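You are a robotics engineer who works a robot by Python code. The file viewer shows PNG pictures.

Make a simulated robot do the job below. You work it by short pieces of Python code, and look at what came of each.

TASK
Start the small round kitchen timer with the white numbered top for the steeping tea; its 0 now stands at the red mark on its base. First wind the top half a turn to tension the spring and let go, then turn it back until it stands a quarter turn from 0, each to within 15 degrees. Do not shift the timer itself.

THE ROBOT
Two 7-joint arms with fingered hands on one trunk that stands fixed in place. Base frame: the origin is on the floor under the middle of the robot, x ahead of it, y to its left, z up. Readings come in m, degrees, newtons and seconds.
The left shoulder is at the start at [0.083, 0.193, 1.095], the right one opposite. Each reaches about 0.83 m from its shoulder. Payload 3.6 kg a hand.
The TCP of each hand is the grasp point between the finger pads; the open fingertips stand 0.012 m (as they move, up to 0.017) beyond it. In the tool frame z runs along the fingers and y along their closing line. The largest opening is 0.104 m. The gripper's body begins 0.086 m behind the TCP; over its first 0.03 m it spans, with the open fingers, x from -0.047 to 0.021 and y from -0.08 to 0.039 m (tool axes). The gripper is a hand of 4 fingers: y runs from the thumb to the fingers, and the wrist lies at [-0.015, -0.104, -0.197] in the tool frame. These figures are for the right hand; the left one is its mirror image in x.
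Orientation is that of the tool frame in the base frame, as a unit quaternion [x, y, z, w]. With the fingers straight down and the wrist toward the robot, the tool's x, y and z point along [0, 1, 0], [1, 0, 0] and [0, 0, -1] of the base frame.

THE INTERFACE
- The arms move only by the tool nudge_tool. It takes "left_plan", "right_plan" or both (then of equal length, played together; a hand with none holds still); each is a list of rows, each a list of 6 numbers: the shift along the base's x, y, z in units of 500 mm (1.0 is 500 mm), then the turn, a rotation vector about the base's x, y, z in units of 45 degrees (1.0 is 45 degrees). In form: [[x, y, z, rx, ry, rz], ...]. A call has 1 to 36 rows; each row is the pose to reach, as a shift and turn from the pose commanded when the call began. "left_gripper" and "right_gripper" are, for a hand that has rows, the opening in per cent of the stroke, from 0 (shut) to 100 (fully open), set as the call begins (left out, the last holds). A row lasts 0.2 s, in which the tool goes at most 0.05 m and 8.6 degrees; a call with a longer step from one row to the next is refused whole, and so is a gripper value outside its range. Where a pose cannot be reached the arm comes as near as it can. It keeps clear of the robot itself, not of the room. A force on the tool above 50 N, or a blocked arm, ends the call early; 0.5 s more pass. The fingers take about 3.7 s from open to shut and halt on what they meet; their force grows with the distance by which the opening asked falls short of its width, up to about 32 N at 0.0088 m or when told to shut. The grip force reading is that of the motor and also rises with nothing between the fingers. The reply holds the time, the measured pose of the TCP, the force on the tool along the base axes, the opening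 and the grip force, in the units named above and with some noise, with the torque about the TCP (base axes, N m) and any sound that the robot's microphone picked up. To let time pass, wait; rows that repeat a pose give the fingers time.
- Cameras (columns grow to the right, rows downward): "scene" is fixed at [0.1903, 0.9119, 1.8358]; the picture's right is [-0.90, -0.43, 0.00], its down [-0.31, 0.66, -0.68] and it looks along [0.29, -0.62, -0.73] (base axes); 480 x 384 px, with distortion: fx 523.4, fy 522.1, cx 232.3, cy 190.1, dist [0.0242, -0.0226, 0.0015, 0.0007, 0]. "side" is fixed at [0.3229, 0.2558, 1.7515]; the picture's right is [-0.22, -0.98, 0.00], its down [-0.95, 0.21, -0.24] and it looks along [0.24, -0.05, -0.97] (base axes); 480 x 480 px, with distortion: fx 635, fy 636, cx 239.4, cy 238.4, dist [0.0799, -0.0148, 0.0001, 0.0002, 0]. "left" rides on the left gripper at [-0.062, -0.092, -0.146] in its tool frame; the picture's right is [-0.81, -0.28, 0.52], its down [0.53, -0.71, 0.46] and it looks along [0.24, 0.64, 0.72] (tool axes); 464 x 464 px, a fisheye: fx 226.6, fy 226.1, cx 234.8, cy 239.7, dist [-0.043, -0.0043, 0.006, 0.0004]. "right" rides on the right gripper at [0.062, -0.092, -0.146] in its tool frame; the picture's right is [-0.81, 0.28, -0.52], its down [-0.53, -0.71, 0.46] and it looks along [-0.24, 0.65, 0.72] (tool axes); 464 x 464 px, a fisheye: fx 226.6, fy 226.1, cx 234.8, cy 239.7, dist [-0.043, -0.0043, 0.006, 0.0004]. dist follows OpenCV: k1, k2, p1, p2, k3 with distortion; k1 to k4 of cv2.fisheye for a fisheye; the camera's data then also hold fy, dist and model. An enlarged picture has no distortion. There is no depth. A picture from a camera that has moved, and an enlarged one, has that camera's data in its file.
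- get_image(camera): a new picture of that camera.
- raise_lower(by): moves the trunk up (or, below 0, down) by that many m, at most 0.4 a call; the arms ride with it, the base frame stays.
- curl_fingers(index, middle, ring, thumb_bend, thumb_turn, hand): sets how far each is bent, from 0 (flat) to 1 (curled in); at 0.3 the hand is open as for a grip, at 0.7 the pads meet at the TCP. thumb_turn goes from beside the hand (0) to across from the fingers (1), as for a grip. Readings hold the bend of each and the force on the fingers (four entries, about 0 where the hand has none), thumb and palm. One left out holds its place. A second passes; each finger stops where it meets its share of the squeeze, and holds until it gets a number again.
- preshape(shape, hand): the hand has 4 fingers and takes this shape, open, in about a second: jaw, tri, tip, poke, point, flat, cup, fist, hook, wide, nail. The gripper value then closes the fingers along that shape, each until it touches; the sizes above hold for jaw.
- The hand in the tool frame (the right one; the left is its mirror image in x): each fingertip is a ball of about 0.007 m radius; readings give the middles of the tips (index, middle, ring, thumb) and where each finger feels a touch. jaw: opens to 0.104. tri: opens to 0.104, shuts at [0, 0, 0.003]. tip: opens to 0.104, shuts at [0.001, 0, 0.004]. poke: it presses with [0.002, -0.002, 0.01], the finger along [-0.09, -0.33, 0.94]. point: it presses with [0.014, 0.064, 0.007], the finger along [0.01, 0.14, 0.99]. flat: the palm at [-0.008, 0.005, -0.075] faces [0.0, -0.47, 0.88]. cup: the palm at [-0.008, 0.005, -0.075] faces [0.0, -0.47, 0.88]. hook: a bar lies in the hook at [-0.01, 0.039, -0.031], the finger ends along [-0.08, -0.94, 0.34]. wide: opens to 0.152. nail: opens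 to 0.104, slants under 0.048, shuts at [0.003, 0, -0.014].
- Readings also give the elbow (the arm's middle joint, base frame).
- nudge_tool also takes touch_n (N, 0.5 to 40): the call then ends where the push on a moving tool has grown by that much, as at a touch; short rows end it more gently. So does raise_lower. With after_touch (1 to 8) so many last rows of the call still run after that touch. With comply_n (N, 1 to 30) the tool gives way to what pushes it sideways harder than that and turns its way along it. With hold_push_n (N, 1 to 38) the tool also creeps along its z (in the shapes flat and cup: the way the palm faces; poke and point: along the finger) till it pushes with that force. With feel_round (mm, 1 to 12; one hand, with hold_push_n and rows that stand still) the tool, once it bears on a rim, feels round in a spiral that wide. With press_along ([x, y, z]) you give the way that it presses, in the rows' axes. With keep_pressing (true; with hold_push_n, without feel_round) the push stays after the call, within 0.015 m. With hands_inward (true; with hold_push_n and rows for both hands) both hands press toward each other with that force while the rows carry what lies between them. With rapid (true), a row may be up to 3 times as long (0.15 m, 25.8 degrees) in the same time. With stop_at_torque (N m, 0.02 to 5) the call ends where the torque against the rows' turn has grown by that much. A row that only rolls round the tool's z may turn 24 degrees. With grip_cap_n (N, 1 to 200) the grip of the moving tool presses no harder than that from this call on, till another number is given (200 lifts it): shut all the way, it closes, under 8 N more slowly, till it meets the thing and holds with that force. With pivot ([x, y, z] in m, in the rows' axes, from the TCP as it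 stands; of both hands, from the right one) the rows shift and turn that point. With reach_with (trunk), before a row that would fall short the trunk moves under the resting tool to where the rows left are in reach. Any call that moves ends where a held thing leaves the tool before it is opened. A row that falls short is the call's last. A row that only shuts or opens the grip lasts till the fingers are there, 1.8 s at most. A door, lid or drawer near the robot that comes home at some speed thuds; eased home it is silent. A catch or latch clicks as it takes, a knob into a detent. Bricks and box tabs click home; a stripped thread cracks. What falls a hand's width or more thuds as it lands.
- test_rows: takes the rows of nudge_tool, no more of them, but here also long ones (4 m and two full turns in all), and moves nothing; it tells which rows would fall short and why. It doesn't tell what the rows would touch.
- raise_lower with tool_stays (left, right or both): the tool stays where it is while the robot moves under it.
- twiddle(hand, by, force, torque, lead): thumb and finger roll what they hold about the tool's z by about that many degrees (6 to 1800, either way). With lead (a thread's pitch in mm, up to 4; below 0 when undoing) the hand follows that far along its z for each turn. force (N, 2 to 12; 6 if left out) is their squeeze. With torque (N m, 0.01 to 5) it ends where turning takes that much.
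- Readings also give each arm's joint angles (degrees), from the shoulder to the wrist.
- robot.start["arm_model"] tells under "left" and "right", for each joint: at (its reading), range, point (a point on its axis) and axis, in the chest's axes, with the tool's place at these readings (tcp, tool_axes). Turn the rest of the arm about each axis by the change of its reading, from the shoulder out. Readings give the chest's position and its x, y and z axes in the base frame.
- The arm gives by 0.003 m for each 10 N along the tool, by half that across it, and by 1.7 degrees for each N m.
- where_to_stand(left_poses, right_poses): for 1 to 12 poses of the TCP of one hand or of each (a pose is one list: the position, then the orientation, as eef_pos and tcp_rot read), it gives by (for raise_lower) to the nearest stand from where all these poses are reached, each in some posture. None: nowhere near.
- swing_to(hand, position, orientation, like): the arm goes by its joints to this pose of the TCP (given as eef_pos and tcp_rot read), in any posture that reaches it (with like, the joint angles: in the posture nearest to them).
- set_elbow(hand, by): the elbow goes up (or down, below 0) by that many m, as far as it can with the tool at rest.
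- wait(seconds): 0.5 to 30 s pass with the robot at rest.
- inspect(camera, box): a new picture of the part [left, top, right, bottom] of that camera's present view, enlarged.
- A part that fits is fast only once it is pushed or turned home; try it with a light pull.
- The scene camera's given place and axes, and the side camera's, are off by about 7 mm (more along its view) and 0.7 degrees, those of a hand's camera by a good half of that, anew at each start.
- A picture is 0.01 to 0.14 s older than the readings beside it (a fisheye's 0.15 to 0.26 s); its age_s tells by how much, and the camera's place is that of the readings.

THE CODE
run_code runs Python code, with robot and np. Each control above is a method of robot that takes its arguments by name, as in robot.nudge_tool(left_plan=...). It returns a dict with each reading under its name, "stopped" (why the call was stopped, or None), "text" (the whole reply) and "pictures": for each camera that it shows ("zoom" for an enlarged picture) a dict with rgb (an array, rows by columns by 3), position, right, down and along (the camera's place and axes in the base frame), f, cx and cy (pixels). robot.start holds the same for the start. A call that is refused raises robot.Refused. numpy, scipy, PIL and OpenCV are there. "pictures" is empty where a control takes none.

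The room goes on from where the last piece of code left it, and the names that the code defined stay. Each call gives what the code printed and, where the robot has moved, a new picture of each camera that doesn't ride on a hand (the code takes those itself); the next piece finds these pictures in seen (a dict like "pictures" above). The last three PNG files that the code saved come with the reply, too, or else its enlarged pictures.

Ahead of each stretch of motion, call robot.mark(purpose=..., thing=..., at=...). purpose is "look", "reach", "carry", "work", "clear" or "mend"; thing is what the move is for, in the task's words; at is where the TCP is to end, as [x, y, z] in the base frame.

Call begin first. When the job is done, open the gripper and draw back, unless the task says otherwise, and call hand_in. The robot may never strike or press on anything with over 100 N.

Request:
begin()

```text
The code runs in /workdir/runs/start0.
time_s: 0.0
left_eef_pos: [0.3832, 0.4375, 1.0554]
left_tcp_rot: [0.707, 0.707, 0.0, 0.001]
left_force: [0.2, -0.6, -0.6]
left_moment: [-0.01, 0.01, -0.01]
left_gripper_width: 0.1036
left_grip_force: 0.1
left_shape: jaw
left_bend: [0.3, 0.3, 0.3, 0.3, 0.97]
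left_finger forces: [0.0, 0.0, 0.1, 0.0, 0.0, 0.0]
left_fingertips: [[-0.0058, 0.058, 0.0033], [0.0107, 0.059, 0.0039], [0.0277, 0.0606, -0.0006], [0.0002, -0.0587, 0.0019]]
left_joint angles: [22.6, 75.7, 56.5, 117.5, 85.1, -101.7, 15.6]
left_elbow: [0.0883, 0.5019, 1.0373]
right_eef_pos: [0.4589, 0.0325, 1.1133]
right_tcp_rot: [0.707, 0.707, 0.0, 0.0]
right_force: [0.1, -0.2, 0.6]
right_moment: [-0.02, 0.01, 0.0]
right_gripper_width: 0.1037
right_grip_force: 0.1
right_shape: jaw
right_bend: [0.3, 0.3, 0.3, 0.3, 0.97]
right_finger forces: [0.1, 0.0, 0.0, 0.0, 0.1, 0.0]
right_fingertips: [[0.0061, 0.0574, 0.0032], [-0.0106, 0.0584, 0.0038], [-0.0275, 0.0594, -0.0001], [-0.0003, -0.0592, 0.0015]]
right_joint angles: [144.6, 16.9, -71.5, 106.7, -100.7, 107.2, -94.3]
right_elbow: [0.3669, -0.256, 1.2184]
trunk travel left (down, up): [-0.326, 0.21]
chest position: [0.0651, -0.0004, 1.1061]
chest axes: [[0.8393, 0.0003, -0.5436], [-0.0004, 1.0, 0.0], [0.5436, 0.0002, 0.8393]]
at 0 s; pictures: scene, side
```

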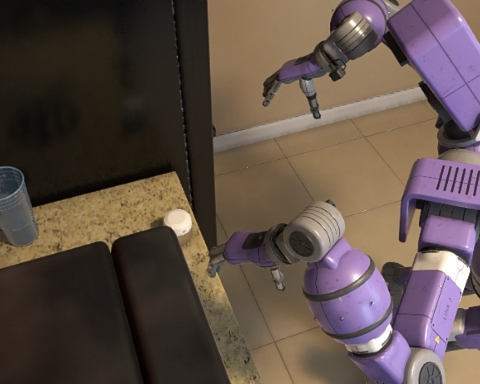

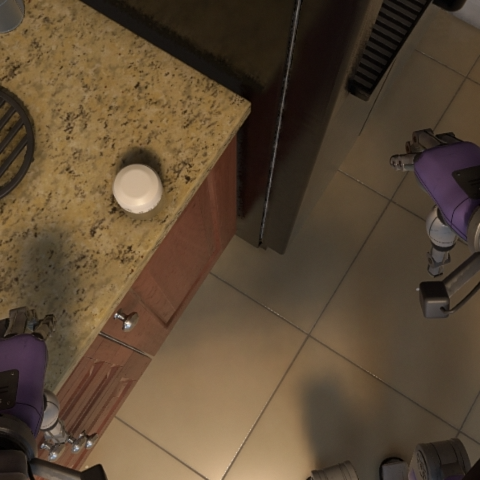

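```python
from PIL import Image
import cv2
r1=robot.inspect(camera="side", box=[98,148,178,228])
r2=robot.inspect(camera="scene", box=[145,190,209,254])
for k,r in (('a',r1),('b',r2)):
    p=r['pictures']['zoom']; print({a:(b if a!='rgb' else b.shape) for a,b in p.items()})
    Image.fromarray(p['rgb']).save(k+'.png')
r3=robot.get_image(camera='left')
p=r3['pictures']['left']; print({a:(b if a!='rgb' else b.shape) for a,b in p.items()})
Image.fromarray(p['rgb']).resize((928,928),Image.LANCZOS).save('c.png')
print(robot.start['arm_model'])
print(robot.start.keys())
```

```text
{'position': array([0.3229, 0.2558, 1.7515]), 'right': array([-0.2172, -0.9761,  0.    ]), 'down': array([-0.9472,  0.2108, -0.2414]), 'along': array([ 0.2356, -0.0524, -0.9704]), 'f': 3823.3, 'cx': 848.5, 'cy': 542.1, 'age_s': 0.087, 'rgb': (480, 480, 3)}
{'position': array([0.1903, 0.9119, 1.8358]), 'right': array([-0.9046, -0.4262,  0.    ]), 'down': array([-0.3113,  0.6607, -0.6831]), 'along': array([ 0.2911, -0.618 , -0.7303]), 'f': 3137.5, 'cx': 571.2, 'cy': 0.4, 'age_s': 0.106, 'rgb': (384, 480, 3)}
{'position': array([0.2894, 0.3748, 1.2015]), 'right': array([-0.2764, -0.8097, -0.5176]), 'down': array([-0.7127,  0.534 , -0.4548]), 'along': array([ 0.6447,  0.2432, -0.7248]), 'f': 226.6, 'cx': 234.8, 'cy': 239.7, 'fy': 226.1, 'dist': array([-0.043 , -0.0043,  0.006 ,  0.0004]), 'model': 'fisheye', 'age_s': 0.24, 'rgb': (464, 464, 3)}
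{'left': {'at': [22.59, 75.66, 56.46, 117.48, 85.11, -101.67, 15.62], 'range': [[-66.0, 170.0], [-23.0, 147.0], [-147.0, 147.0], [2.0, 144.0], [-164.0, 164.0], [-115.0, 115.0], [-172.0, 172.0]], 'point': [[0.02, 0.1246, 0.0], [0.02, 0.1926, 0.0], [0.0289, 0.2833, -0.0214], [0.0555, 0.5009, -0.0434], [0.073, 0.5044, 0.0516], [0.0991, 0.4527, 0.2387], [0.1508, 0.4527, 0.2198]], 'axis': [[0.0, -1.0, 0.0], [0.9233, 0.0, 0.3841], [-0.0951, -0.9688, 0.2287], [0.9752, -0.1368, -0.174], [-0.1335, 0.2639, -0.9553], [-0.0929, -0.963, -0.2531], [-0.9393, 0.0004, 0.3431]], 'slides': [False, False, False, False, False, False, False], 'tcp': [0.294, 0.4377, 0.1299], 'tool_axes': [[0.0005, 1.0, 0.0002], [0.8393, -0.0005, 0.5437], [0.5437, -0.0001, -0.8393]]}, 'right': {'at': [144.56, 16.88, -71.46, 106.65, -100.67, 107.24, -94.27], 'range': [[-66.0, 170.0], [-23.0, 147.0], [-147.0, 147.0], [2.0, 144.0], [-164.0, 164.0], [-115.0, 115.0], [-172.0, 172.0]], 'point': [[0.02, -0.1246, 0.0], [0.02, -0.1926, 0.0], [0.0719, -0.2198, 0.073], [0.1902, -0.2567, 0.2552], [0.1815, -0.1695, 0.2958], [0.1316, 0.017, 0.3288], [0.1833, 0.017, 0.3099]], 'axis': [[0.0, -1.0, 0.0], [0.8147, 0.0, -0.5799], [0.5549, -0.2903, 0.7796], [-0.826, -0.3043, 0.4745], [-0.2543, 0.9524, 0.168], [-0.3415, 0.0741, -0.9369], [0.9395, 0.0001, -0.3425]], 'slides': [False, False, False, False, False, False, False], 'tcp': [0.3266, 0.032, 0.2201], 'tool_axes': [[-0.0002, 1.0, -0.0003], [0.8389, 0.0003, 0.5443], [0.5443, -0.0002, -0.8389]]}}
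dict_keys(['stopped', 'text', 'time_s', 'left_eef_pos', 'left_tcp_rot', 'left_force', 'left_moment', 'left_gripper_width', 'left_grip_force', 'left_shape', 'left_bend', 'left_finger forces', 'left_fingertips', 'left_joint angles', 'left_elbow', 'right_eef_pos', 'right_tcp_rot', 'right_force', 'right_moment', 'right_gripper_width', 'right_grip_force', 'right_shape', 'right_bend', 'right_finger forces', 'right_fingertips', 'right_joint angles', 'right_elbow', 'trunk travel left (down, up)', 'chest position', 'chest axes', 'pictures', 'arm_model'])
at 0 s; pictures: a.png, b.png, c.png
```

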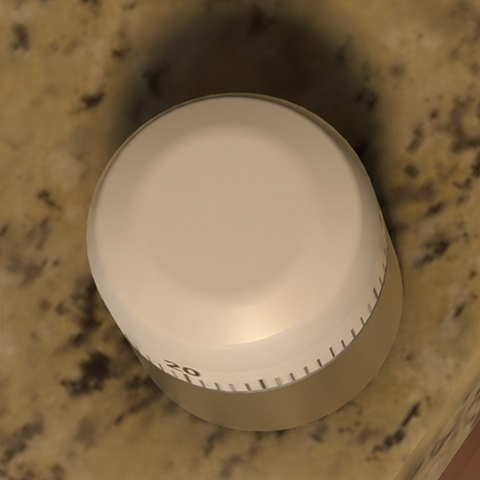

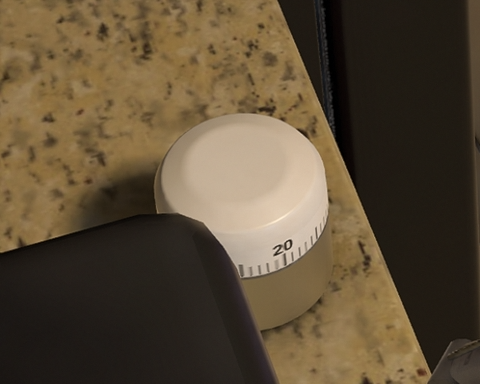

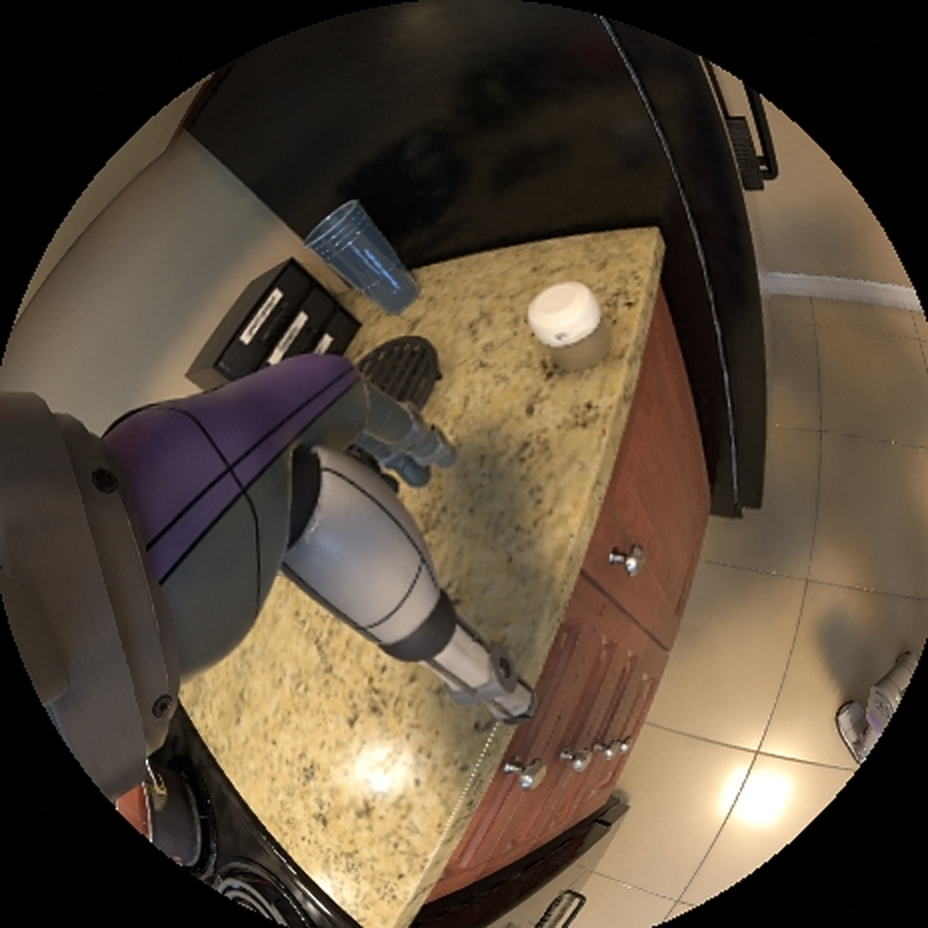

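```python
r4=robot.get_image(camera='right')
p=r4['pictures']['right']; print({a:(b if a!='rgb' else b.shape) for a,b in p.items()})
Image.fromarray(p['rgb']).resize((928,928),Image.LANCZOS).save('a.png')
r5=robot.inspect(camera="left", box=[245,125,325,205])
p=r5['pictures']['zoom']; print({a:(b if a!='rgb' else b.shape) for a,b in p.items()})
Image.fromarray(p['rgb']).resize((928,928),Image.LANCZOS).save('b.png')
r6=robot.get_image(camera='scene')
Image.fromarray(r6['pictures']['scene']['rgb']).resize((1200,960),Image.LANCZOS).save('c.png')
```

```text
{'position': array([0.3677, 0.0952, 1.2585]), 'right': array([ 0.2754, -0.8095,  0.5185]), 'down': array([-0.713 , -0.5338, -0.4545]), 'along': array([ 0.6448, -0.2445, -0.7242]), 'f': 226.6, 'cx': 234.8, 'cy': 239.7, 'fy': 226.1, 'dist': array([-0.043 , -0.0043,  0.006 ,  0.0004]), 'model': 'fisheye', 'age_s': 0.211, 'rgb': (464, 464, 3)}
{'position': array([0.2894, 0.3748, 1.2015]), 'right': array([-0.2764, -0.8097, -0.5176]), 'down': array([-0.7127,  0.534 , -0.4548]), 'along': array([ 0.6447,  0.2432, -0.7248]), 'f': 1025.6, 'cx': -35.7, 'cy': 622.6, 'age_s': 0.24, 'rgb': (464, 464, 3)}
at 0 s; pictures: a.png, b.png, c.png
```

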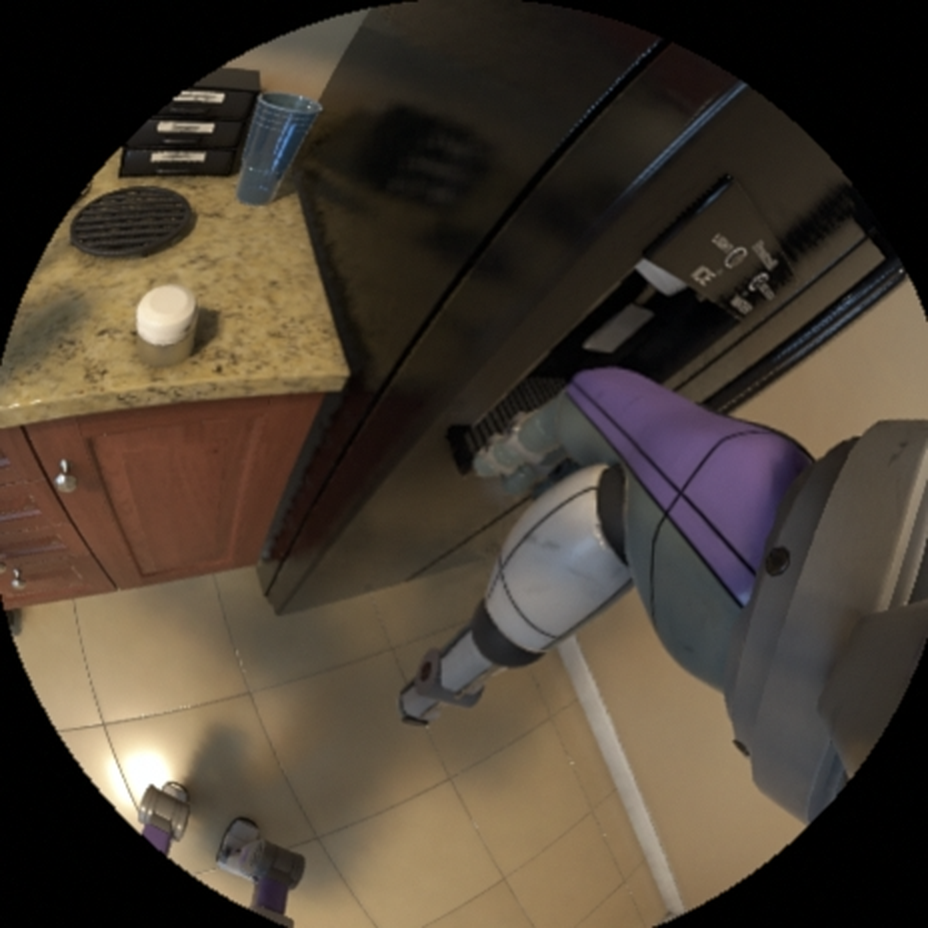

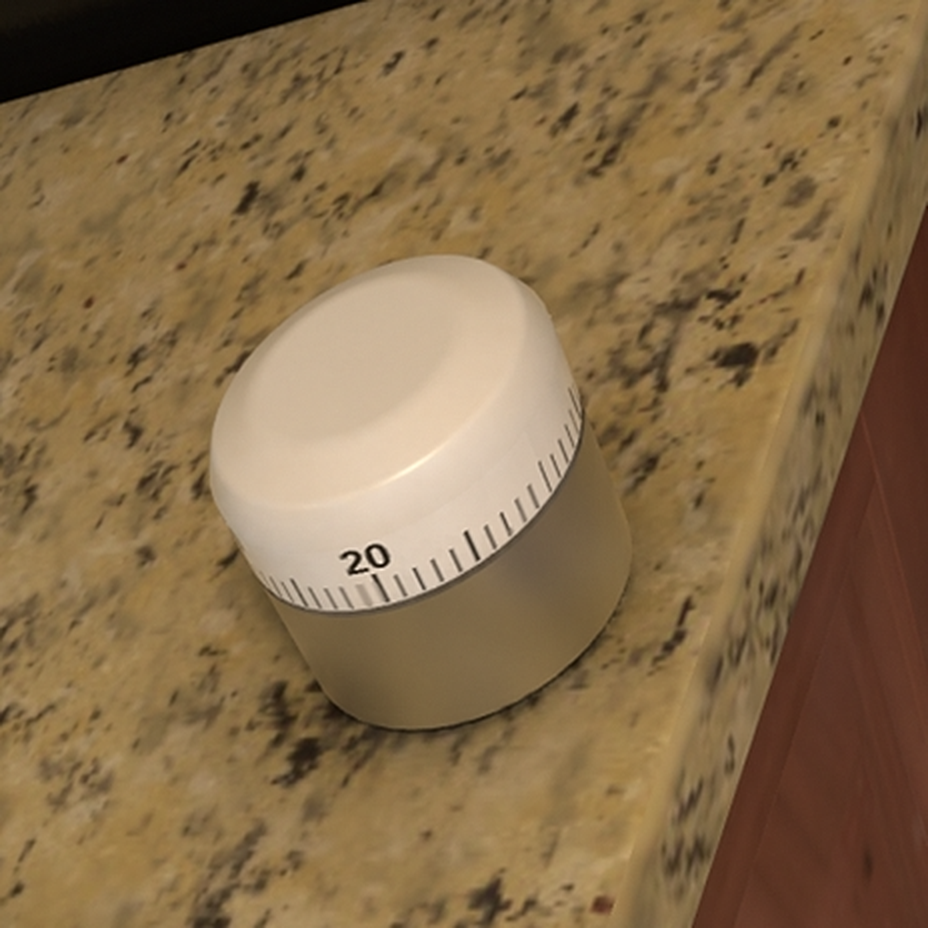

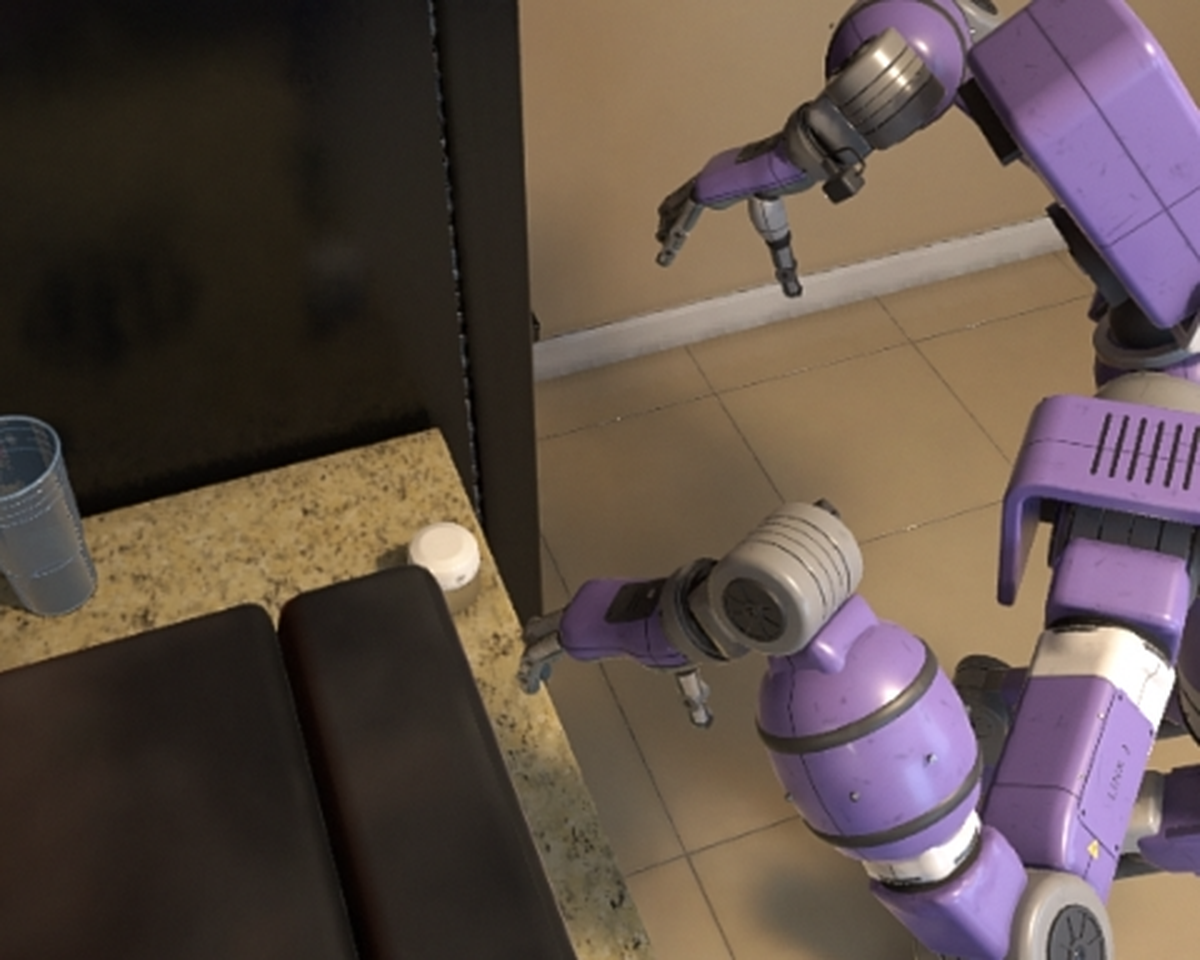

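```python
r7=robot.inspect(camera="right", box=[53,132,113,192])
p=r7['pictures']['zoom']; print({a:(b if a!='rgb' else b.shape) for a,b in p.items()})
Image.fromarray(p['rgb']).resize((928,928),Image.LANCZOS).save('a.png')
Z={'side':r1['pictures']['zoom'],'scene':r2['pictures']['zoom'],'left':r5['pictures']['zoom'],'right':r7['pictures']['zoom']}
Image.fromarray(Z['side']['rgb']).resize((960,960),Image.LANCZOS).save('b.png')
Image.fromarray(Z['scene']['rgb']).resize((960,768),Image.LANCZOS).save('c.png')
```

```text
{'position': array([0.3677, 0.0952, 1.2585]), 'right': array([ 0.2754, -0.8095,  0.5185]), 'down': array([-0.713 , -0.5338, -0.4545]), 'along': array([ 0.6448, -0.2445, -0.7242]), 'f': 726.0, 'cx': 912.5, 'cy': 590.8, 'age_s': 0.211, 'rgb': (464, 464, 3)}
at 0 s; pictures: a.png, b.png, c.png
```

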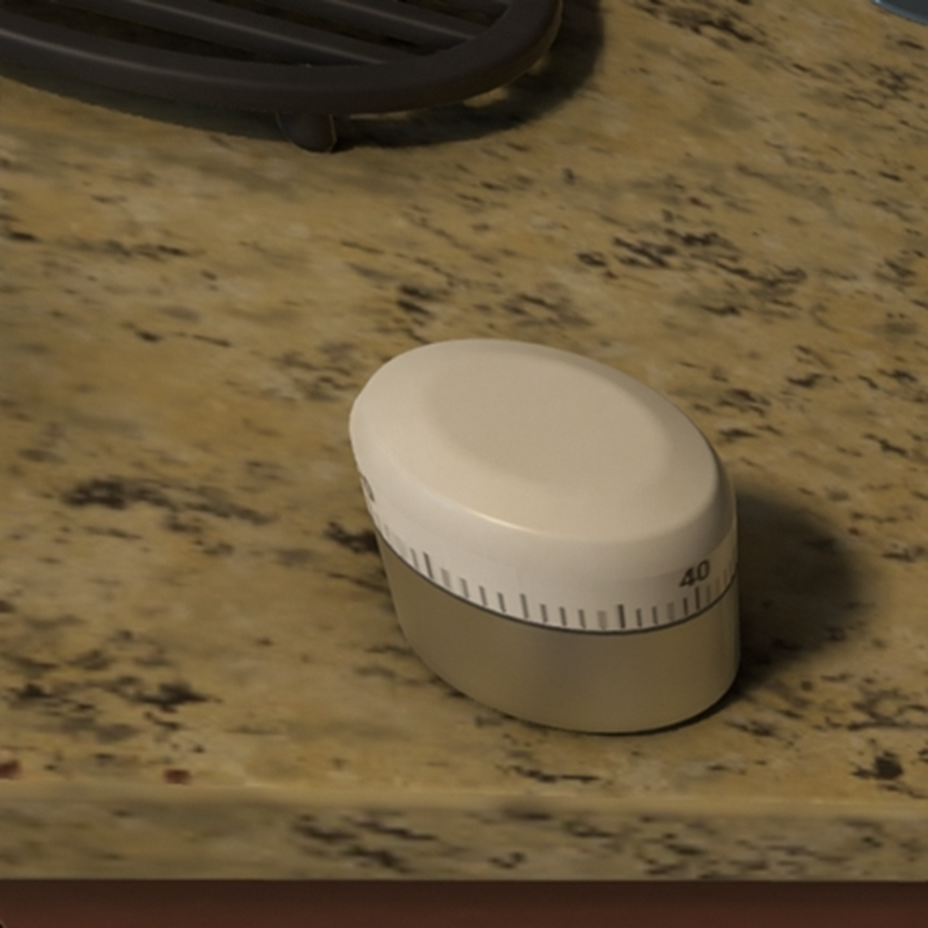

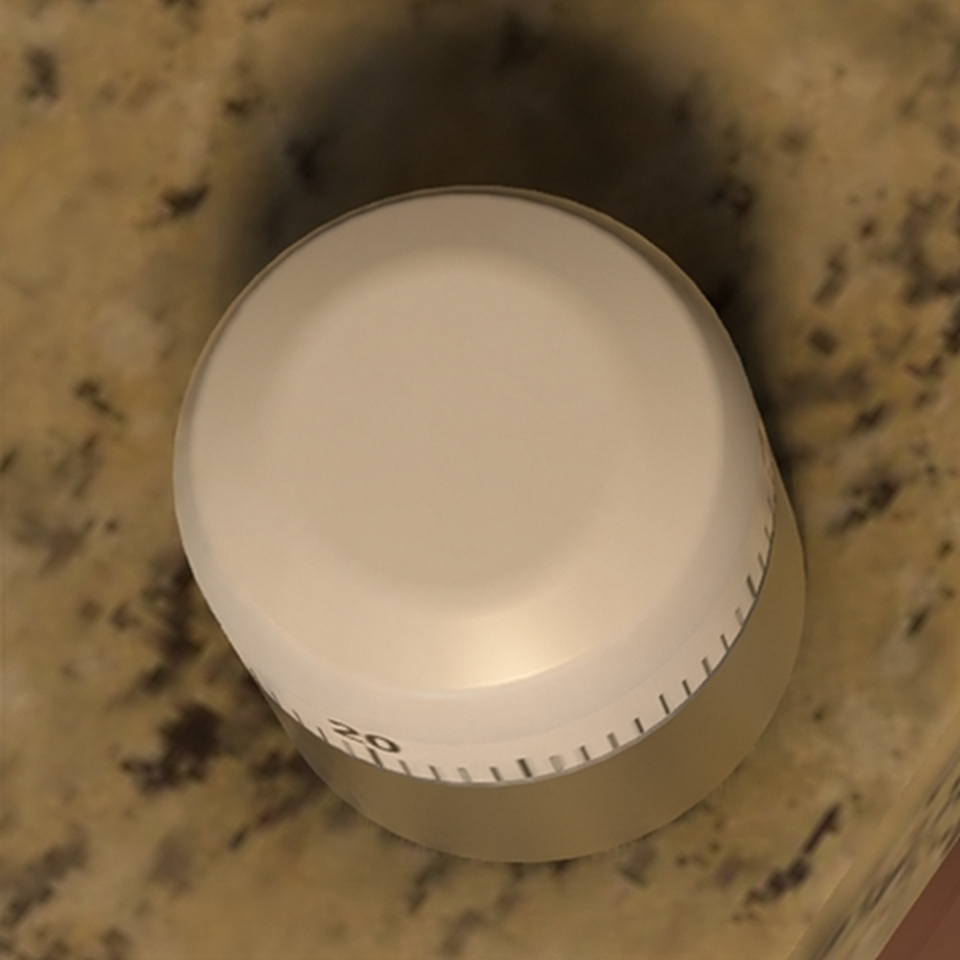

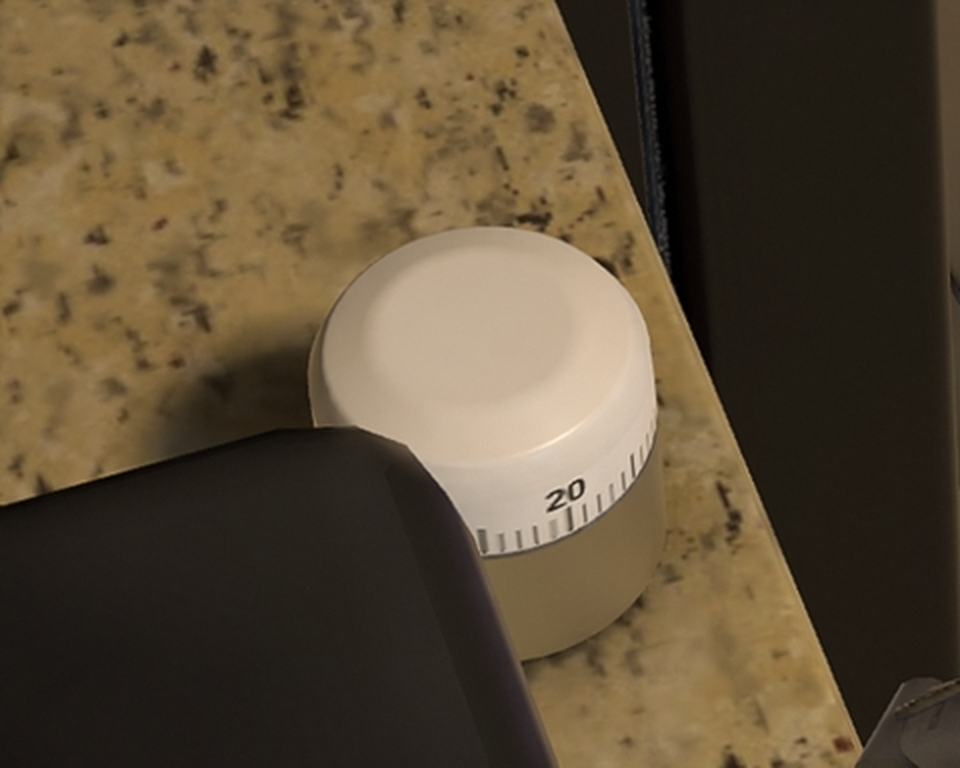

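```python
from scipy.optimize import least_squares
from scipy.spatial.transform import Rotation as Rot
np.set_printoptions(precision=4,suppress=True,linewidth=160)
def ray(p,u,v):
    d=p['along']+p['right']*(u-p['cx'])/p['f']+p['down']*(v-p['cy'])/p['f']
    return d/np.linalg.norm(d)
def proj(p,X):
    d=np.atleast_2d(X)-p['position']; z=d@p['along']
    return np.stack([p['cx']+p['f']*(d@p['right'])/z,p['cy']+p['f']*(d@p['down'])/z],1)
def onz(p,u,v,z):
    d=ray(p,u,v); return p['position']+d*(z-p['position'][2])/d[2]
h=lambda L:(np.array(L,float)+.5)/2-.5
seam={'side':h([(300,727),(375,768),(440,783),(500,785),(560,774),(620,750),(680,708),(730,650),(760,590),(775,520)]),
'left':h([(275,597),(320,612),(385,606),(440,586),(500,550),(550,500),(578,450)]),
'right':h([(385,542),(430,580),(500,614),(560,628),(620,632),(680,622),(720,598),(736,575)]),
'scene':h([(490,557),(530,549),(570,534),(610,506),(640,472),(656,435)])}
bot={'side':h([(400,835),(520,862),(620,847),(720,785),(780,700),(805,600)]),
'left':h([(340,708),(420,730),(500,712),(570,668),(615,610),(631,555)]),
'right':h([(420,660),(470,697),(540,725),(610,733),(680,720),(725,692),(738,665)]),
'scene':h([(530,660),(580,642),(625,608),(655,560)])}
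topc={'side':h([(452,425)]),'left':h([(368,362)]),'right':h([(546,427)]),'scene':h([(472,324)])}
ticks={'side':{20:(378,767),25:(528,779),30:(668,715),35:(757,598)},'left':{15:(302,605),20:(386,602),25:(478,560),30:(552,493)},'right':{25:(432,579),30:(527,620),35:(622,629),40:(698,612)},'scene':{15:(485,555),20:(571,531),25:(635,477)}}
cams=list(Z)
def adj(p,e):
    q=dict(p); R=Rot.from_rotvec(e[3:6]).as_matrix()
    q['position']=p['position']+e[:3]
    for k in('right','down','along'): q[k]=R@p[k]
    return q
def res(x):
    cx,cy,z0,zs,zt,R,Rb,a0=x[:8]; o=[]
    for i,c in enumerate(cams):
        e=x[8+6*i:14+6*i]; p=adj(Z[c],e); s=1 if c in('side','scene') else .55
        o+=list(e[:3]/(0.005*s))+list(e[3:]/(np.radians(.5)*s))
        for u,v in seam[c]: o.append((np.linalg.norm(onz(p,u,v,zs)[:2]-[cx,cy])-R)/.0003)
        for u,v in bot[c]: o.append((np.linalg.norm(onz(p,u,v,z0)[:2]-[cx,cy])-Rb)/.0003)
        o+=list((onz(p,*topc[c][0],zt)[:2]-[cx,cy])/.001)
        for n,uv in ticks[c].items():
            a=a0+np.radians(6*n)
            o+=list((onz(p,*h(uv),zs+.0004)[:2]-[cx+R*np.cos(a),cy+R*np.sin(a)])/.0006)
    return np.array(o)
x0=np.r_[.59,.32,.92,.95,.98,.033,.033,0.3,np.zeros(24)]
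S=least_squares(res,x0); print(S.x[:8],np.degrees(S.x[7]),S.cost); print(S.x[8:].reshape(4,6))
print(np.sqrt(np.diag(np.linalg.inv(S.jac.T@S.jac)))[:8])
E={c:S.x[8+6*i:14+6*i] for i,c in enumerate(cams)}
```

```text
[0.6014 0.3212 0.9191 0.9525 0.9772 0.0315 0.0306 0.4918] 28.1779158016555 24.391541634703582
[[-0.0053 -0.0041 -0.007  -0.0026  0.0001 -0.0002]
 [ 0.0037  0.0019  0.0024  0.0086  0.0061 -0.0018]
 [ 0.0014  0.0001 -0.0032 -0.0041 -0.0006  0.003 ]
 [-0.0008  0.0005  0.0046 -0.0013 -0.0015  0.0009]]
[0.0031 0.0023 0.0038 0.0035 0.0035 0.0003 0.0003 0.0062]
at 0 s; pictures: none, as the robot has not moved
```

```python
st=robot.start
def undist(p,u,v):
    K=np.array([[p['f'],0,p['cx']],[0,p.get('fy',p['f']),p['cy']],[0,0,1.]])
    pt=np.array([[[u,v]]],float)
    if p.get('model')=='fisheye': x,y=cv2.fisheye.undistortPoints(pt,K,np.array(p['dist']))[0,0]
    else: x,y=cv2.undistortPoints(pt,K,np.array(p.get('dist',np.zeros(5))))[0,0]
    d=p['along']+p['right']*x+p['down']*y; return d/np.linalg.norm(d)
def onz2(p,u,v,z):
    d=undist(p,u,v); return p['position']+d*(z-p['position'][2])/d[2]
ps=adj(st['pictures']['side'],E['side'])
for uv in [(250,103),(85,3),(100,322),(50,390),(33,140),(10,28)]: print(uv,onz2(ps,*uv,.919))
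for uv in [(235,235),(262,247),(283,254)]: print('floor',uv,onz2(ps,*uv,.03))
def FK(side,q,chest=None):
    m=st['arm_model'][side]; R=np.eye(3); t=np.zeros(3); pts=[]
    for i in range(7):
        p=np.array(m['point'][i]); a=np.array(m['axis'][i]); a=a/np.linalg.norm(a)
        pts.append(R@p+t)
        Ri=Rot.from_rotvec(a*np.radians(q[i]-m['at'][i])).as_matrix()
        t=t+R@(p-Ri@p); R=R@Ri
    c=chest or st
    C=np.array(c['chest axes']).T; cp=np.array(c['chest position'])
    return cp+C@(R@np.array(m['tcp'])+t), C@R@np.array(m['tool_axes']).T, np.array([cp+C@p for p in pts])
print(FK('left',st['left_joint angles']))
def Rpsi(psi):
    return Rot.from_euler('z',psi,degrees=True).as_matrix()@np.array([[0,1,0],[1,0,0],[0,0,-1.]]).T
def IK(side,P,R,q0,w=1e-3):
    rg=np.array(st['arm_model'][side]['range'])
    def f(q):
        p,r,_=FK(side,q); return np.r_[(p-P)*100,Rot.from_matrix(r@R.T).as_rotvec()*20,(q-q0)*w]
    s=least_squares(f,np.clip(q0,rg[:,0]+2.1,rg[:,1]-2.1),bounds=(rg[:,0]+2,rg[:,1]-2))
    return s.x,np.linalg.norm(s.fun[:6])
C0=np.array([.6014,.3212,.965])
for sgn in(1,-1):
    q=np.array(st['left_joint angles'])
    for psi in range(0,181*sgn,15*sgn):
        q,e=IK('left',C0,Rpsi(psi),q); pts=FK('left',q)[2]
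        print(psi,q.round(0),round(e,2),'elbow',pts[3].round(2),'wrist',pts[5].round(2))
```

```text
(250, 103) [0.7064 0.1476 0.919 ]
(85, 3) [0.9097 0.3473 0.919 ]
(100, 322) [0.4486 0.4046 0.919 ]
(50, 390) [0.3788 0.4786 0.919 ]
(33, 140) [0.7158 0.4523 0.919 ]
(10, 28) [0.8916 0.4581 0.919 ]
floor (235, 235) [0.7459 0.1644 0.03  ]
floor (262, 247) [0.6961 0.0987 0.03  ]
floor (283, 254) [0.6642 0.0465 0.03  ]
(array([0.3822, 0.4375, 1.0557]), array([[ 0.0004,  1.    ,  0.0005],
       [ 1.    , -0.0004,  0.0013],
       [ 0.0013,  0.0005, -1.    ]]), array([[0.0818, 0.1242, 1.0952],
       [0.0818, 0.1922, 1.0952],
       [0.0776, 0.2829, 1.0725],
       [0.0879, 0.5005, 1.0397],
       [0.1542, 0.504 , 1.11  ],
       [0.2777, 0.4522, 1.2529],
       [0.3108, 0.4522, 1.209 ]]))
0 [-23. 119.  56.  96.  84. -54.  37.] 0.0 elbow [0.23 0.45 1.18] wrist [0.5  0.34 1.16]
15 [-22. 122.  55.  99.  76. -61.  59.] 0.0 elbow [0.24 0.44 1.19] wrist [0.5  0.31 1.16]
30 [-22. 126.  54.  98.  73. -69.  76.] 0.0 elbow [0.26 0.43 1.2 ] wrist [0.5  0.28 1.16]
45 [-23. 131.  53.  96.  73. -77.  91.] 0.0 elbow [0.28 0.41 1.21] wrist [0.52 0.26 1.16]
60 [-24. 137.  53.  91.  77. -85. 103.] 0.0 elbow [0.29 0.39 1.21] wrist [0.54 0.24 1.16]
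75 [-26. 142.  53.  84.  81. -92. 114.] 0.0 elbow [0.31 0.37 1.21] wrist [0.56 0.22 1.16]
90 [ -32.  145.   59.   76.   83. -101.  123.] 0.0 elbow [0.33 0.35 1.2 ] wrist [0.59 0.22 1.16]
105 [ -41.  145.   74.   69.   78. -113.  131.] 0.7 elbow [0.34 0.35 1.16] wrist [0.6  0.22 1.16]
120 [ -39.  145.   70.   66.   86. -113.  143.] 2.35 elbow [0.34 0.35 1.17] wrist [0.61 0.24 1.16]
135 [ -38.  145.   68.   63.   94. -113.  156.] 3.69 elbow [0.34 0.35 1.17] wrist [0.62 0.25 1.17]
150 [ -38.  145.   66.   60.  102. -113.  168.] 4.67 elbow [0.34 0.35 1.17] wrist [0.62 0.27 1.17]
165 [ -38.  145.   64.   51.  110. -113.  170.] 5.96 elbow [0.34 0.35 1.17] wrist [0.63 0.31 1.17]
180 [ -38.  145.   59.   43.  121. -113.  170.] 8.17 elbow [0.34 0.35 1.17] wrist [0.63 0.36 1.17]
0 [-23. 119.  56.  96.  84. -54.  37.] 0.0 elbow [0.23 0.45 1.18] wrist [0.5  0.34 1.16]
-15 [-26. 117.  60.  92.  96. -51.  13.] 0.0 elbow [0.23 0.46 1.17] wrist [0.5  0.36 1.16]
-30 [-32. 117.  66.  85. 109. -54. -13.] 0.0 elbow [0.24 0.46 1.16] wrist [0.52 0.39 1.16]
-45 [-37. 120.  72.  76. 120. -60. -36.] 0.0 elbow [0.25 0.45 1.15] wrist [0.54 0.41 1.16]
-60 [-41. 124.  76.  66. 128. -70. -56.] 0.0 elbow [0.27 0.44 1.14] wrist [0.56 0.42 1.16]
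-75 [-44. 130.  79.  53. 133. -82. -73.] 0.0 elbow [0.3  0.41 1.14] wrist [0.59 0.43 1.16]
-90 [-47. 139.  80.  37. 134. -96. -91.] 0.0 elbow [0.33 0.38 1.14] wrist [0.62 0.43 1.16]
-105 [ -50.  145.   90.   27.  125. -108. -105.] 0.82 elbow [0.35 0.35 1.13] wrist [0.63 0.42 1.16]
-120 [ -50.  145.   90.   30.  122. -112. -116.] 2.24 elbow [0.35 0.35 1.13] wrist [0.63 0.4  1.17]
-135 [ -47.  145.   81.   34.  125. -113. -129.] 3.44 elbow [0.35 0.35 1.14] wrist [0.64 0.38 1.17]
-150 [ -44.  145.   73.   40.  125. -113. -141.] 4.42 elbow [0.35 0.35 1.15] wrist [0.64 0.36 1.17]
-165 [ -41.  145.   68.   45.  122. -113. -154.] 5.09 elbow [0.35 0.35 1.16] wrist [0.63 0.34 1.17]
-180 [ -39.  145.   66.   51.  117. -113. -166.] 5.37 elbow [0.34 0.35 1.17] wrist [0.63 0.31 1.17]
at 0 s; pictures: none, as the robot has not moved
```

```python
P0=np.array(st['left_eef_pos'])
def row(d,psi): return list(np.array(d)/.5)+[0,0,psi/45]
for s in (120,105,90,75,60):
    rows=[row((np.array([.6014,.3212,1.02])-P0)*t,s*t) for t in np.linspace(0,1,9)[1:]]
    rows+=[row(C0-P0,s)]
    rows+=[row(C0-P0,s-a) for a in range(15,196,15)]
    rows+=[row(C0-P0,s-a) for a in range(180,89,-15)]
    t=robot.test_rows(left_plan=rows); print(s,len(rows),t['text'],'\n')
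```

```text
120 29 left hand would fall short: row 8, 9, 10 (row 8: joint 2, 6 at its end (1 is at the shoulder); short by 0.025 m and 12.0 degrees; another posture of the arm reaches the last pose; with reach_with the robot looks for a place from which the rows are in reach)
left fingertips at the last pose, as now bent (base frame): [[0.655, 0.345, 0.962], [0.647, 0.36, 0.961], [0.639, 0.376, 0.965], [0.55, 0.292, 0.963]] 

105 29 left hand would fall short: row 8, 9 (row 8: joint 2, 6 at its end (1 is at the shoulder); short by 0.008 m and 3.0 degrees; another posture of the arm reaches the last pose; with reach_with the robot looks for a place from which the rows are in reach)
left fingertips at the last pose, as now bent (base frame): [[0.659, 0.331, 0.962], [0.656, 0.347, 0.961], [0.652, 0.364, 0.965], [0.544, 0.306, 0.963]] 

90 29 left hand would fall short: row 22 (row 22: joint 2 at its end (1 is at the shoulder); short by 0.002 m and 4.0 degrees; another posture of the arm reaches the last pose; with reach_with the robot looks for a place from which the rows are in reach)
left fingertips at the last pose, as now bent (base frame): [[0.659, 0.315, 0.962], [0.66, 0.332, 0.961], [0.661, 0.349, 0.965], [0.542, 0.321, 0.963]] 

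75 29 left hand would fall short: row 21, 22, 23 (row 21: joint 2 at its end (1 is at the shoulder); short by 0.002 m and 4.0 degrees; another posture of the arm reaches the last pose; with reach_with the robot looks for a place from which the rows are in reach)
left fingertips at the last pose, as now bent (base frame): [[0.656, 0.301, 0.962], [0.661, 0.317, 0.961], [0.667, 0.333, 0.965], [0.544, 0.337, 0.963]] 

60 29 left hand would fall short: row 20, 21, 22, 23, 24 (row 20: joint 2 at its end (1 is at the shoulder); short by 0.002 m and 4.0 degrees; another posture of the arm reaches the last pose; with reach_with the robot looks for a place from which the rows are in reach)
left fingertips at the last pose, as now bent (base frame): [[0.649, 0.287, 0.962], [0.658, 0.301, 0.961], [0.667, 0.316, 0.965], [0.55, 0.351, 0.963]]
at 0 s; pictures: scene, side
```

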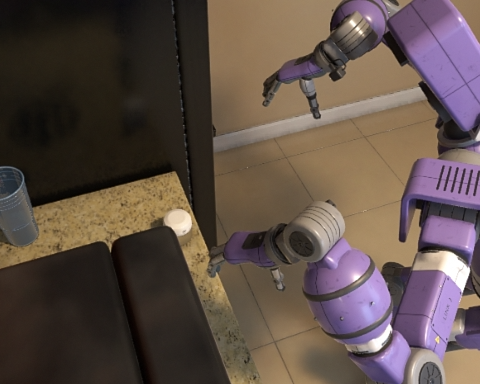

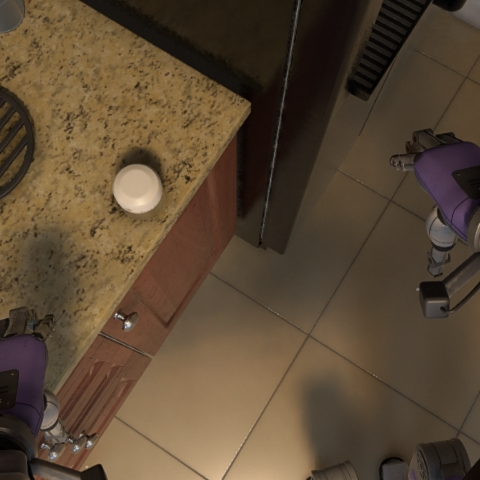

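```python
def prof(n,ramp=3):
    v=np.minimum(1,np.minimum(np.arange(1,n+1),np.arange(n,0,-1))/(ramp+.5)); return np.cumsum(v)/v.sum()
def show(r):
    print('\n'.join(l for l in r['text'].split('\n') if not l.startswith(('right_','chest axes','trunk'))))
def psi_of(r):
    R=Rot.from_quat(r['left_tcp_rot']).as_matrix(); return np.degrees(np.arctan2(R[1,1],R[0,1]))
A=np.array([.6014,.3212,1.008])
robot.mark(purpose="reach",thing="kitchen timer's white top",at=[.6014,.3212,.965])
r=robot.preshape(shape="tri",hand="left"); 
ts=prof(15)
rows=[row((A-P0)*np.array([t,t,t**2.5]),94*t) for t in ts]
ra=robot.nudge_tool(left_plan=rows,left_gripper=85); show(ra); print(psi_of(ra))
g=robot.get_image(camera='left'); pA=g['pictures']['left']
Image.fromarray(pA['rgb']).resize((928,928),Image.LANCZOS).save('a.png')
```

```text
time_s: 4.4
left_eef_pos: [0.6012, 0.3222, 1.0067]
left_tcp_rot: [-0.036, 0.999, -0.002, -0.002]
left_force: [-0.2, 0.3, 1.0]
left_moment: [0.03, 0.01, 0.04]
left_gripper_width: 0.0899
left_grip_force: 0.1
left_shape: tri
left_bend: [0.36, 0.36, 0.95, 0.35, 0.98]
left_finger forces: [0.0, 0.0, 0.1, 0.0, 0.0, 0.0]
left_fingertips: [[-0.0095, 0.051, 0.0041], [0.0089, 0.0501, 0.0037], [0.0249, -0.0068, -0.0563], [0.0005, -0.052, 0.003]]
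left_joint angles: [-30.0, 146.7, 62.1, 70.2, 84.3, -107.5, 120.8]
left_elbow: [0.3338, 0.34, 1.208]
left joints allow a turn about the tool's z of: [180.0, 0.0]
chest position: [0.0651, -0.0003, 1.1062]
94.12809695558705
at 4 s; pictures: scene, side, a.png
```

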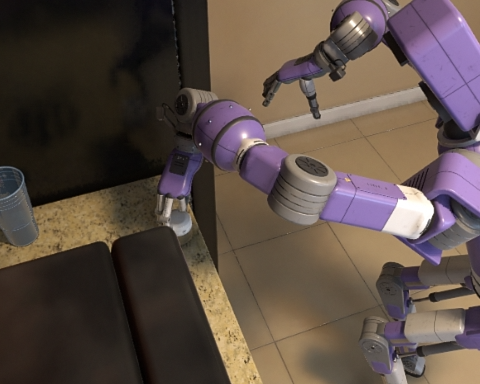

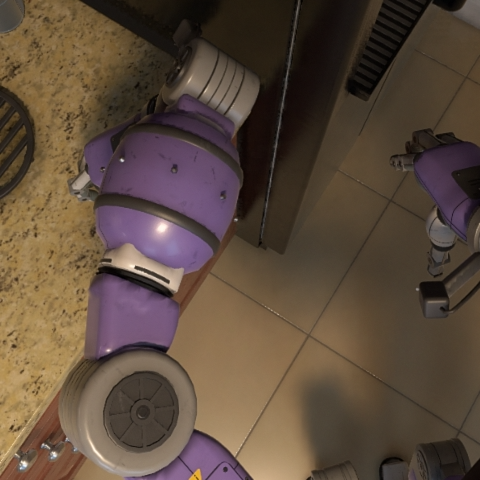

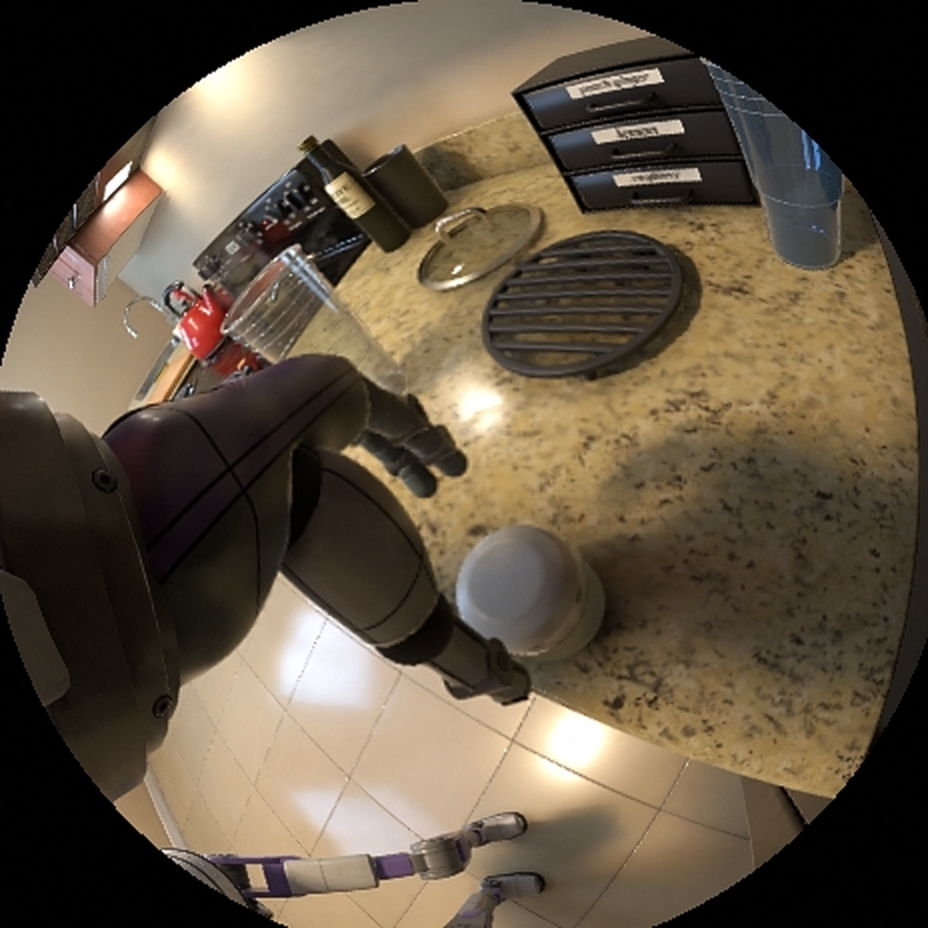

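```python
zA=robot.inspect(camera='left',box=[215,247,315,347])['pictures']['zoom']
def gam(im,g=.65): return (255*(im/255.)**g).astype(np.uint8)
def overlay(p,e,X,name,g=.65,s=2,draw=True):
    q=adj(p,e); im=cv2.resize(gam(p['rgb'],g),None,fx=s,fy=s,interpolation=cv2.INTER_CUBIC)
    cx,cy,z0,zs,zt,R,Rb,a0=X[:8]; a=np.radians(np.arange(0,360,6))+a0
    if draw:
      for rr,z,col in((R,zs,(0,255,0)),(Rb,z0,(0,200,255)),(.019,zt,(255,0,255))):
        for u,v in proj(q,np.c_[cx+rr*np.cos(a),cy+rr*np.sin(a),np.full(60,z)]): cv2.circle(im,(int((u+.5)*s),int((v+.5)*s)),1,col,-1)
    Image.fromarray(im).save(name)
overlay(zA,np.zeros(6),S.x,'a.png')
zR=robot.inspect(camera='right',box=[40,100,140,200])['pictures']['zoom']
overlay(zR,E['right'],S.x,'b.png')
print(onz2(pA,195,197,.919))
```

```text
[0.5206 0.585  0.919 ]
at 4 s; pictures: a.png, b.png
```

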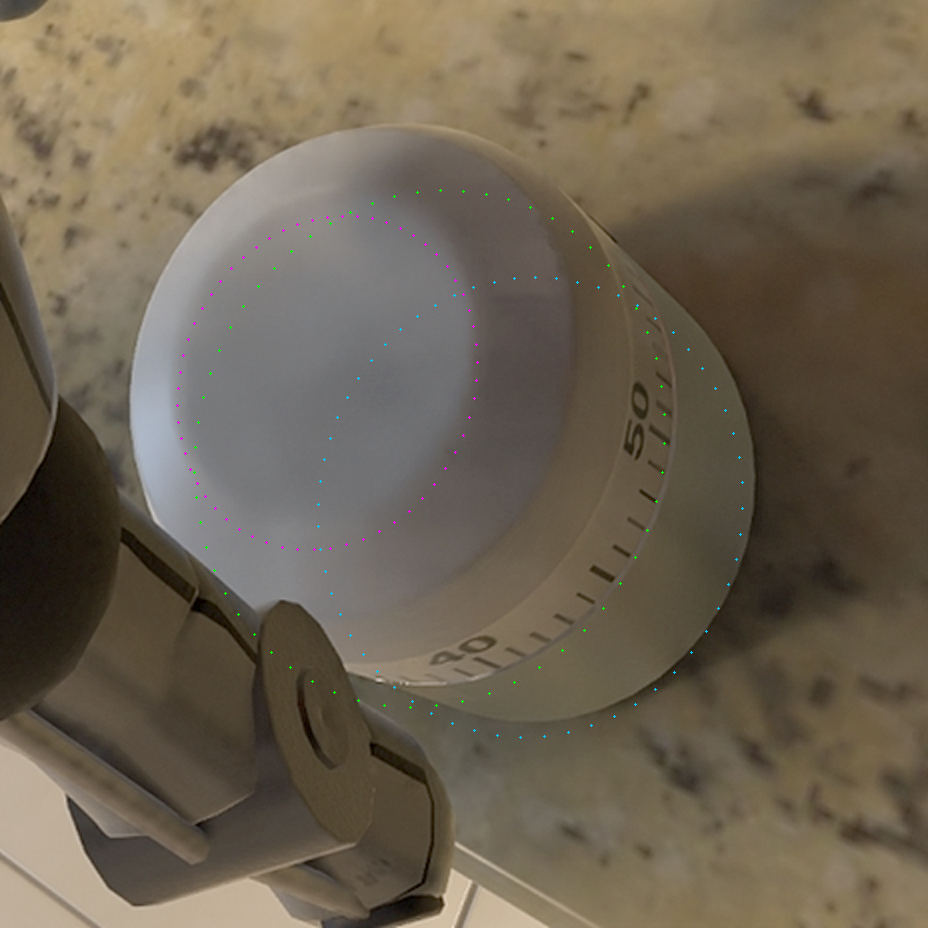

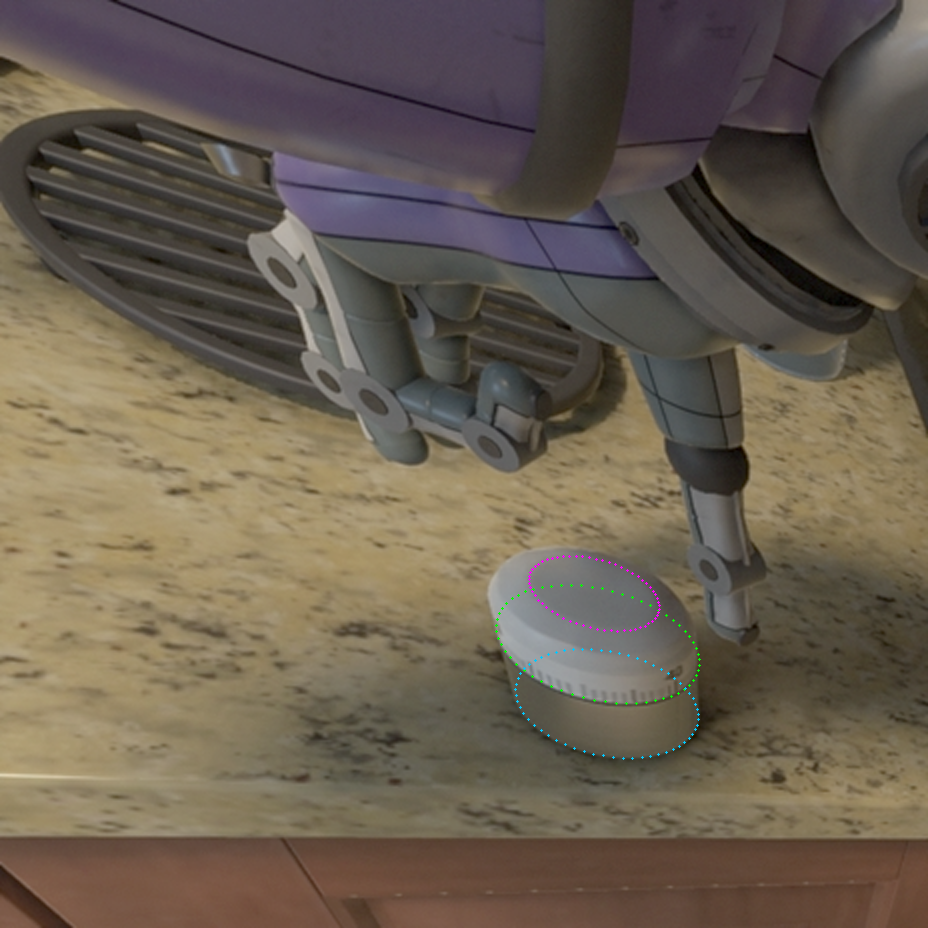

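```python
def tipsW(r):
    R=Rot.from_quat(r['left_tcp_rot']).as_matrix(); return np.array(r['left_eef_pos'])+np.array(r['left_fingertips'])@R.T
def tipov(p,e,r,name,s=2):
    q=adj(p,e); im=cv2.resize(gam(p['rgb']),None,fx=s,fy=s,interpolation=cv2.INTER_CUBIC)
    for X in tipsW(r):
        d=X-q['position']; d/=np.linalg.norm(d); a=np.cross(d,[0,0,1]); a/=np.linalg.norm(a); b=np.cross(d,a)
        t=np.radians(np.arange(0,360,10))
        for u,v in proj(q,X+.007*(np.outer(np.cos(t),a)+np.outer(np.sin(t),b))): cv2.circle(im,(int((u+.5)*s),int((v+.5)*s)),1,(0,255,0),-1)
    Image.fromarray(im).save(name)
zT=robot.inspect(camera='left',box=[150,205,310,365])['pictures']['zoom']
tipov(zT,np.zeros(6),ra,'a.png')
tipov(zR,E['right'],ra,'b.png')
zM=robot.inspect(camera='left',box=[260,258,310,308])['pictures']['zoom']
overlay(zM,np.zeros(6),S.x,'c.png',draw=False)
```

```text
at 4 s; pictures: a.png, b.png, c.png
```

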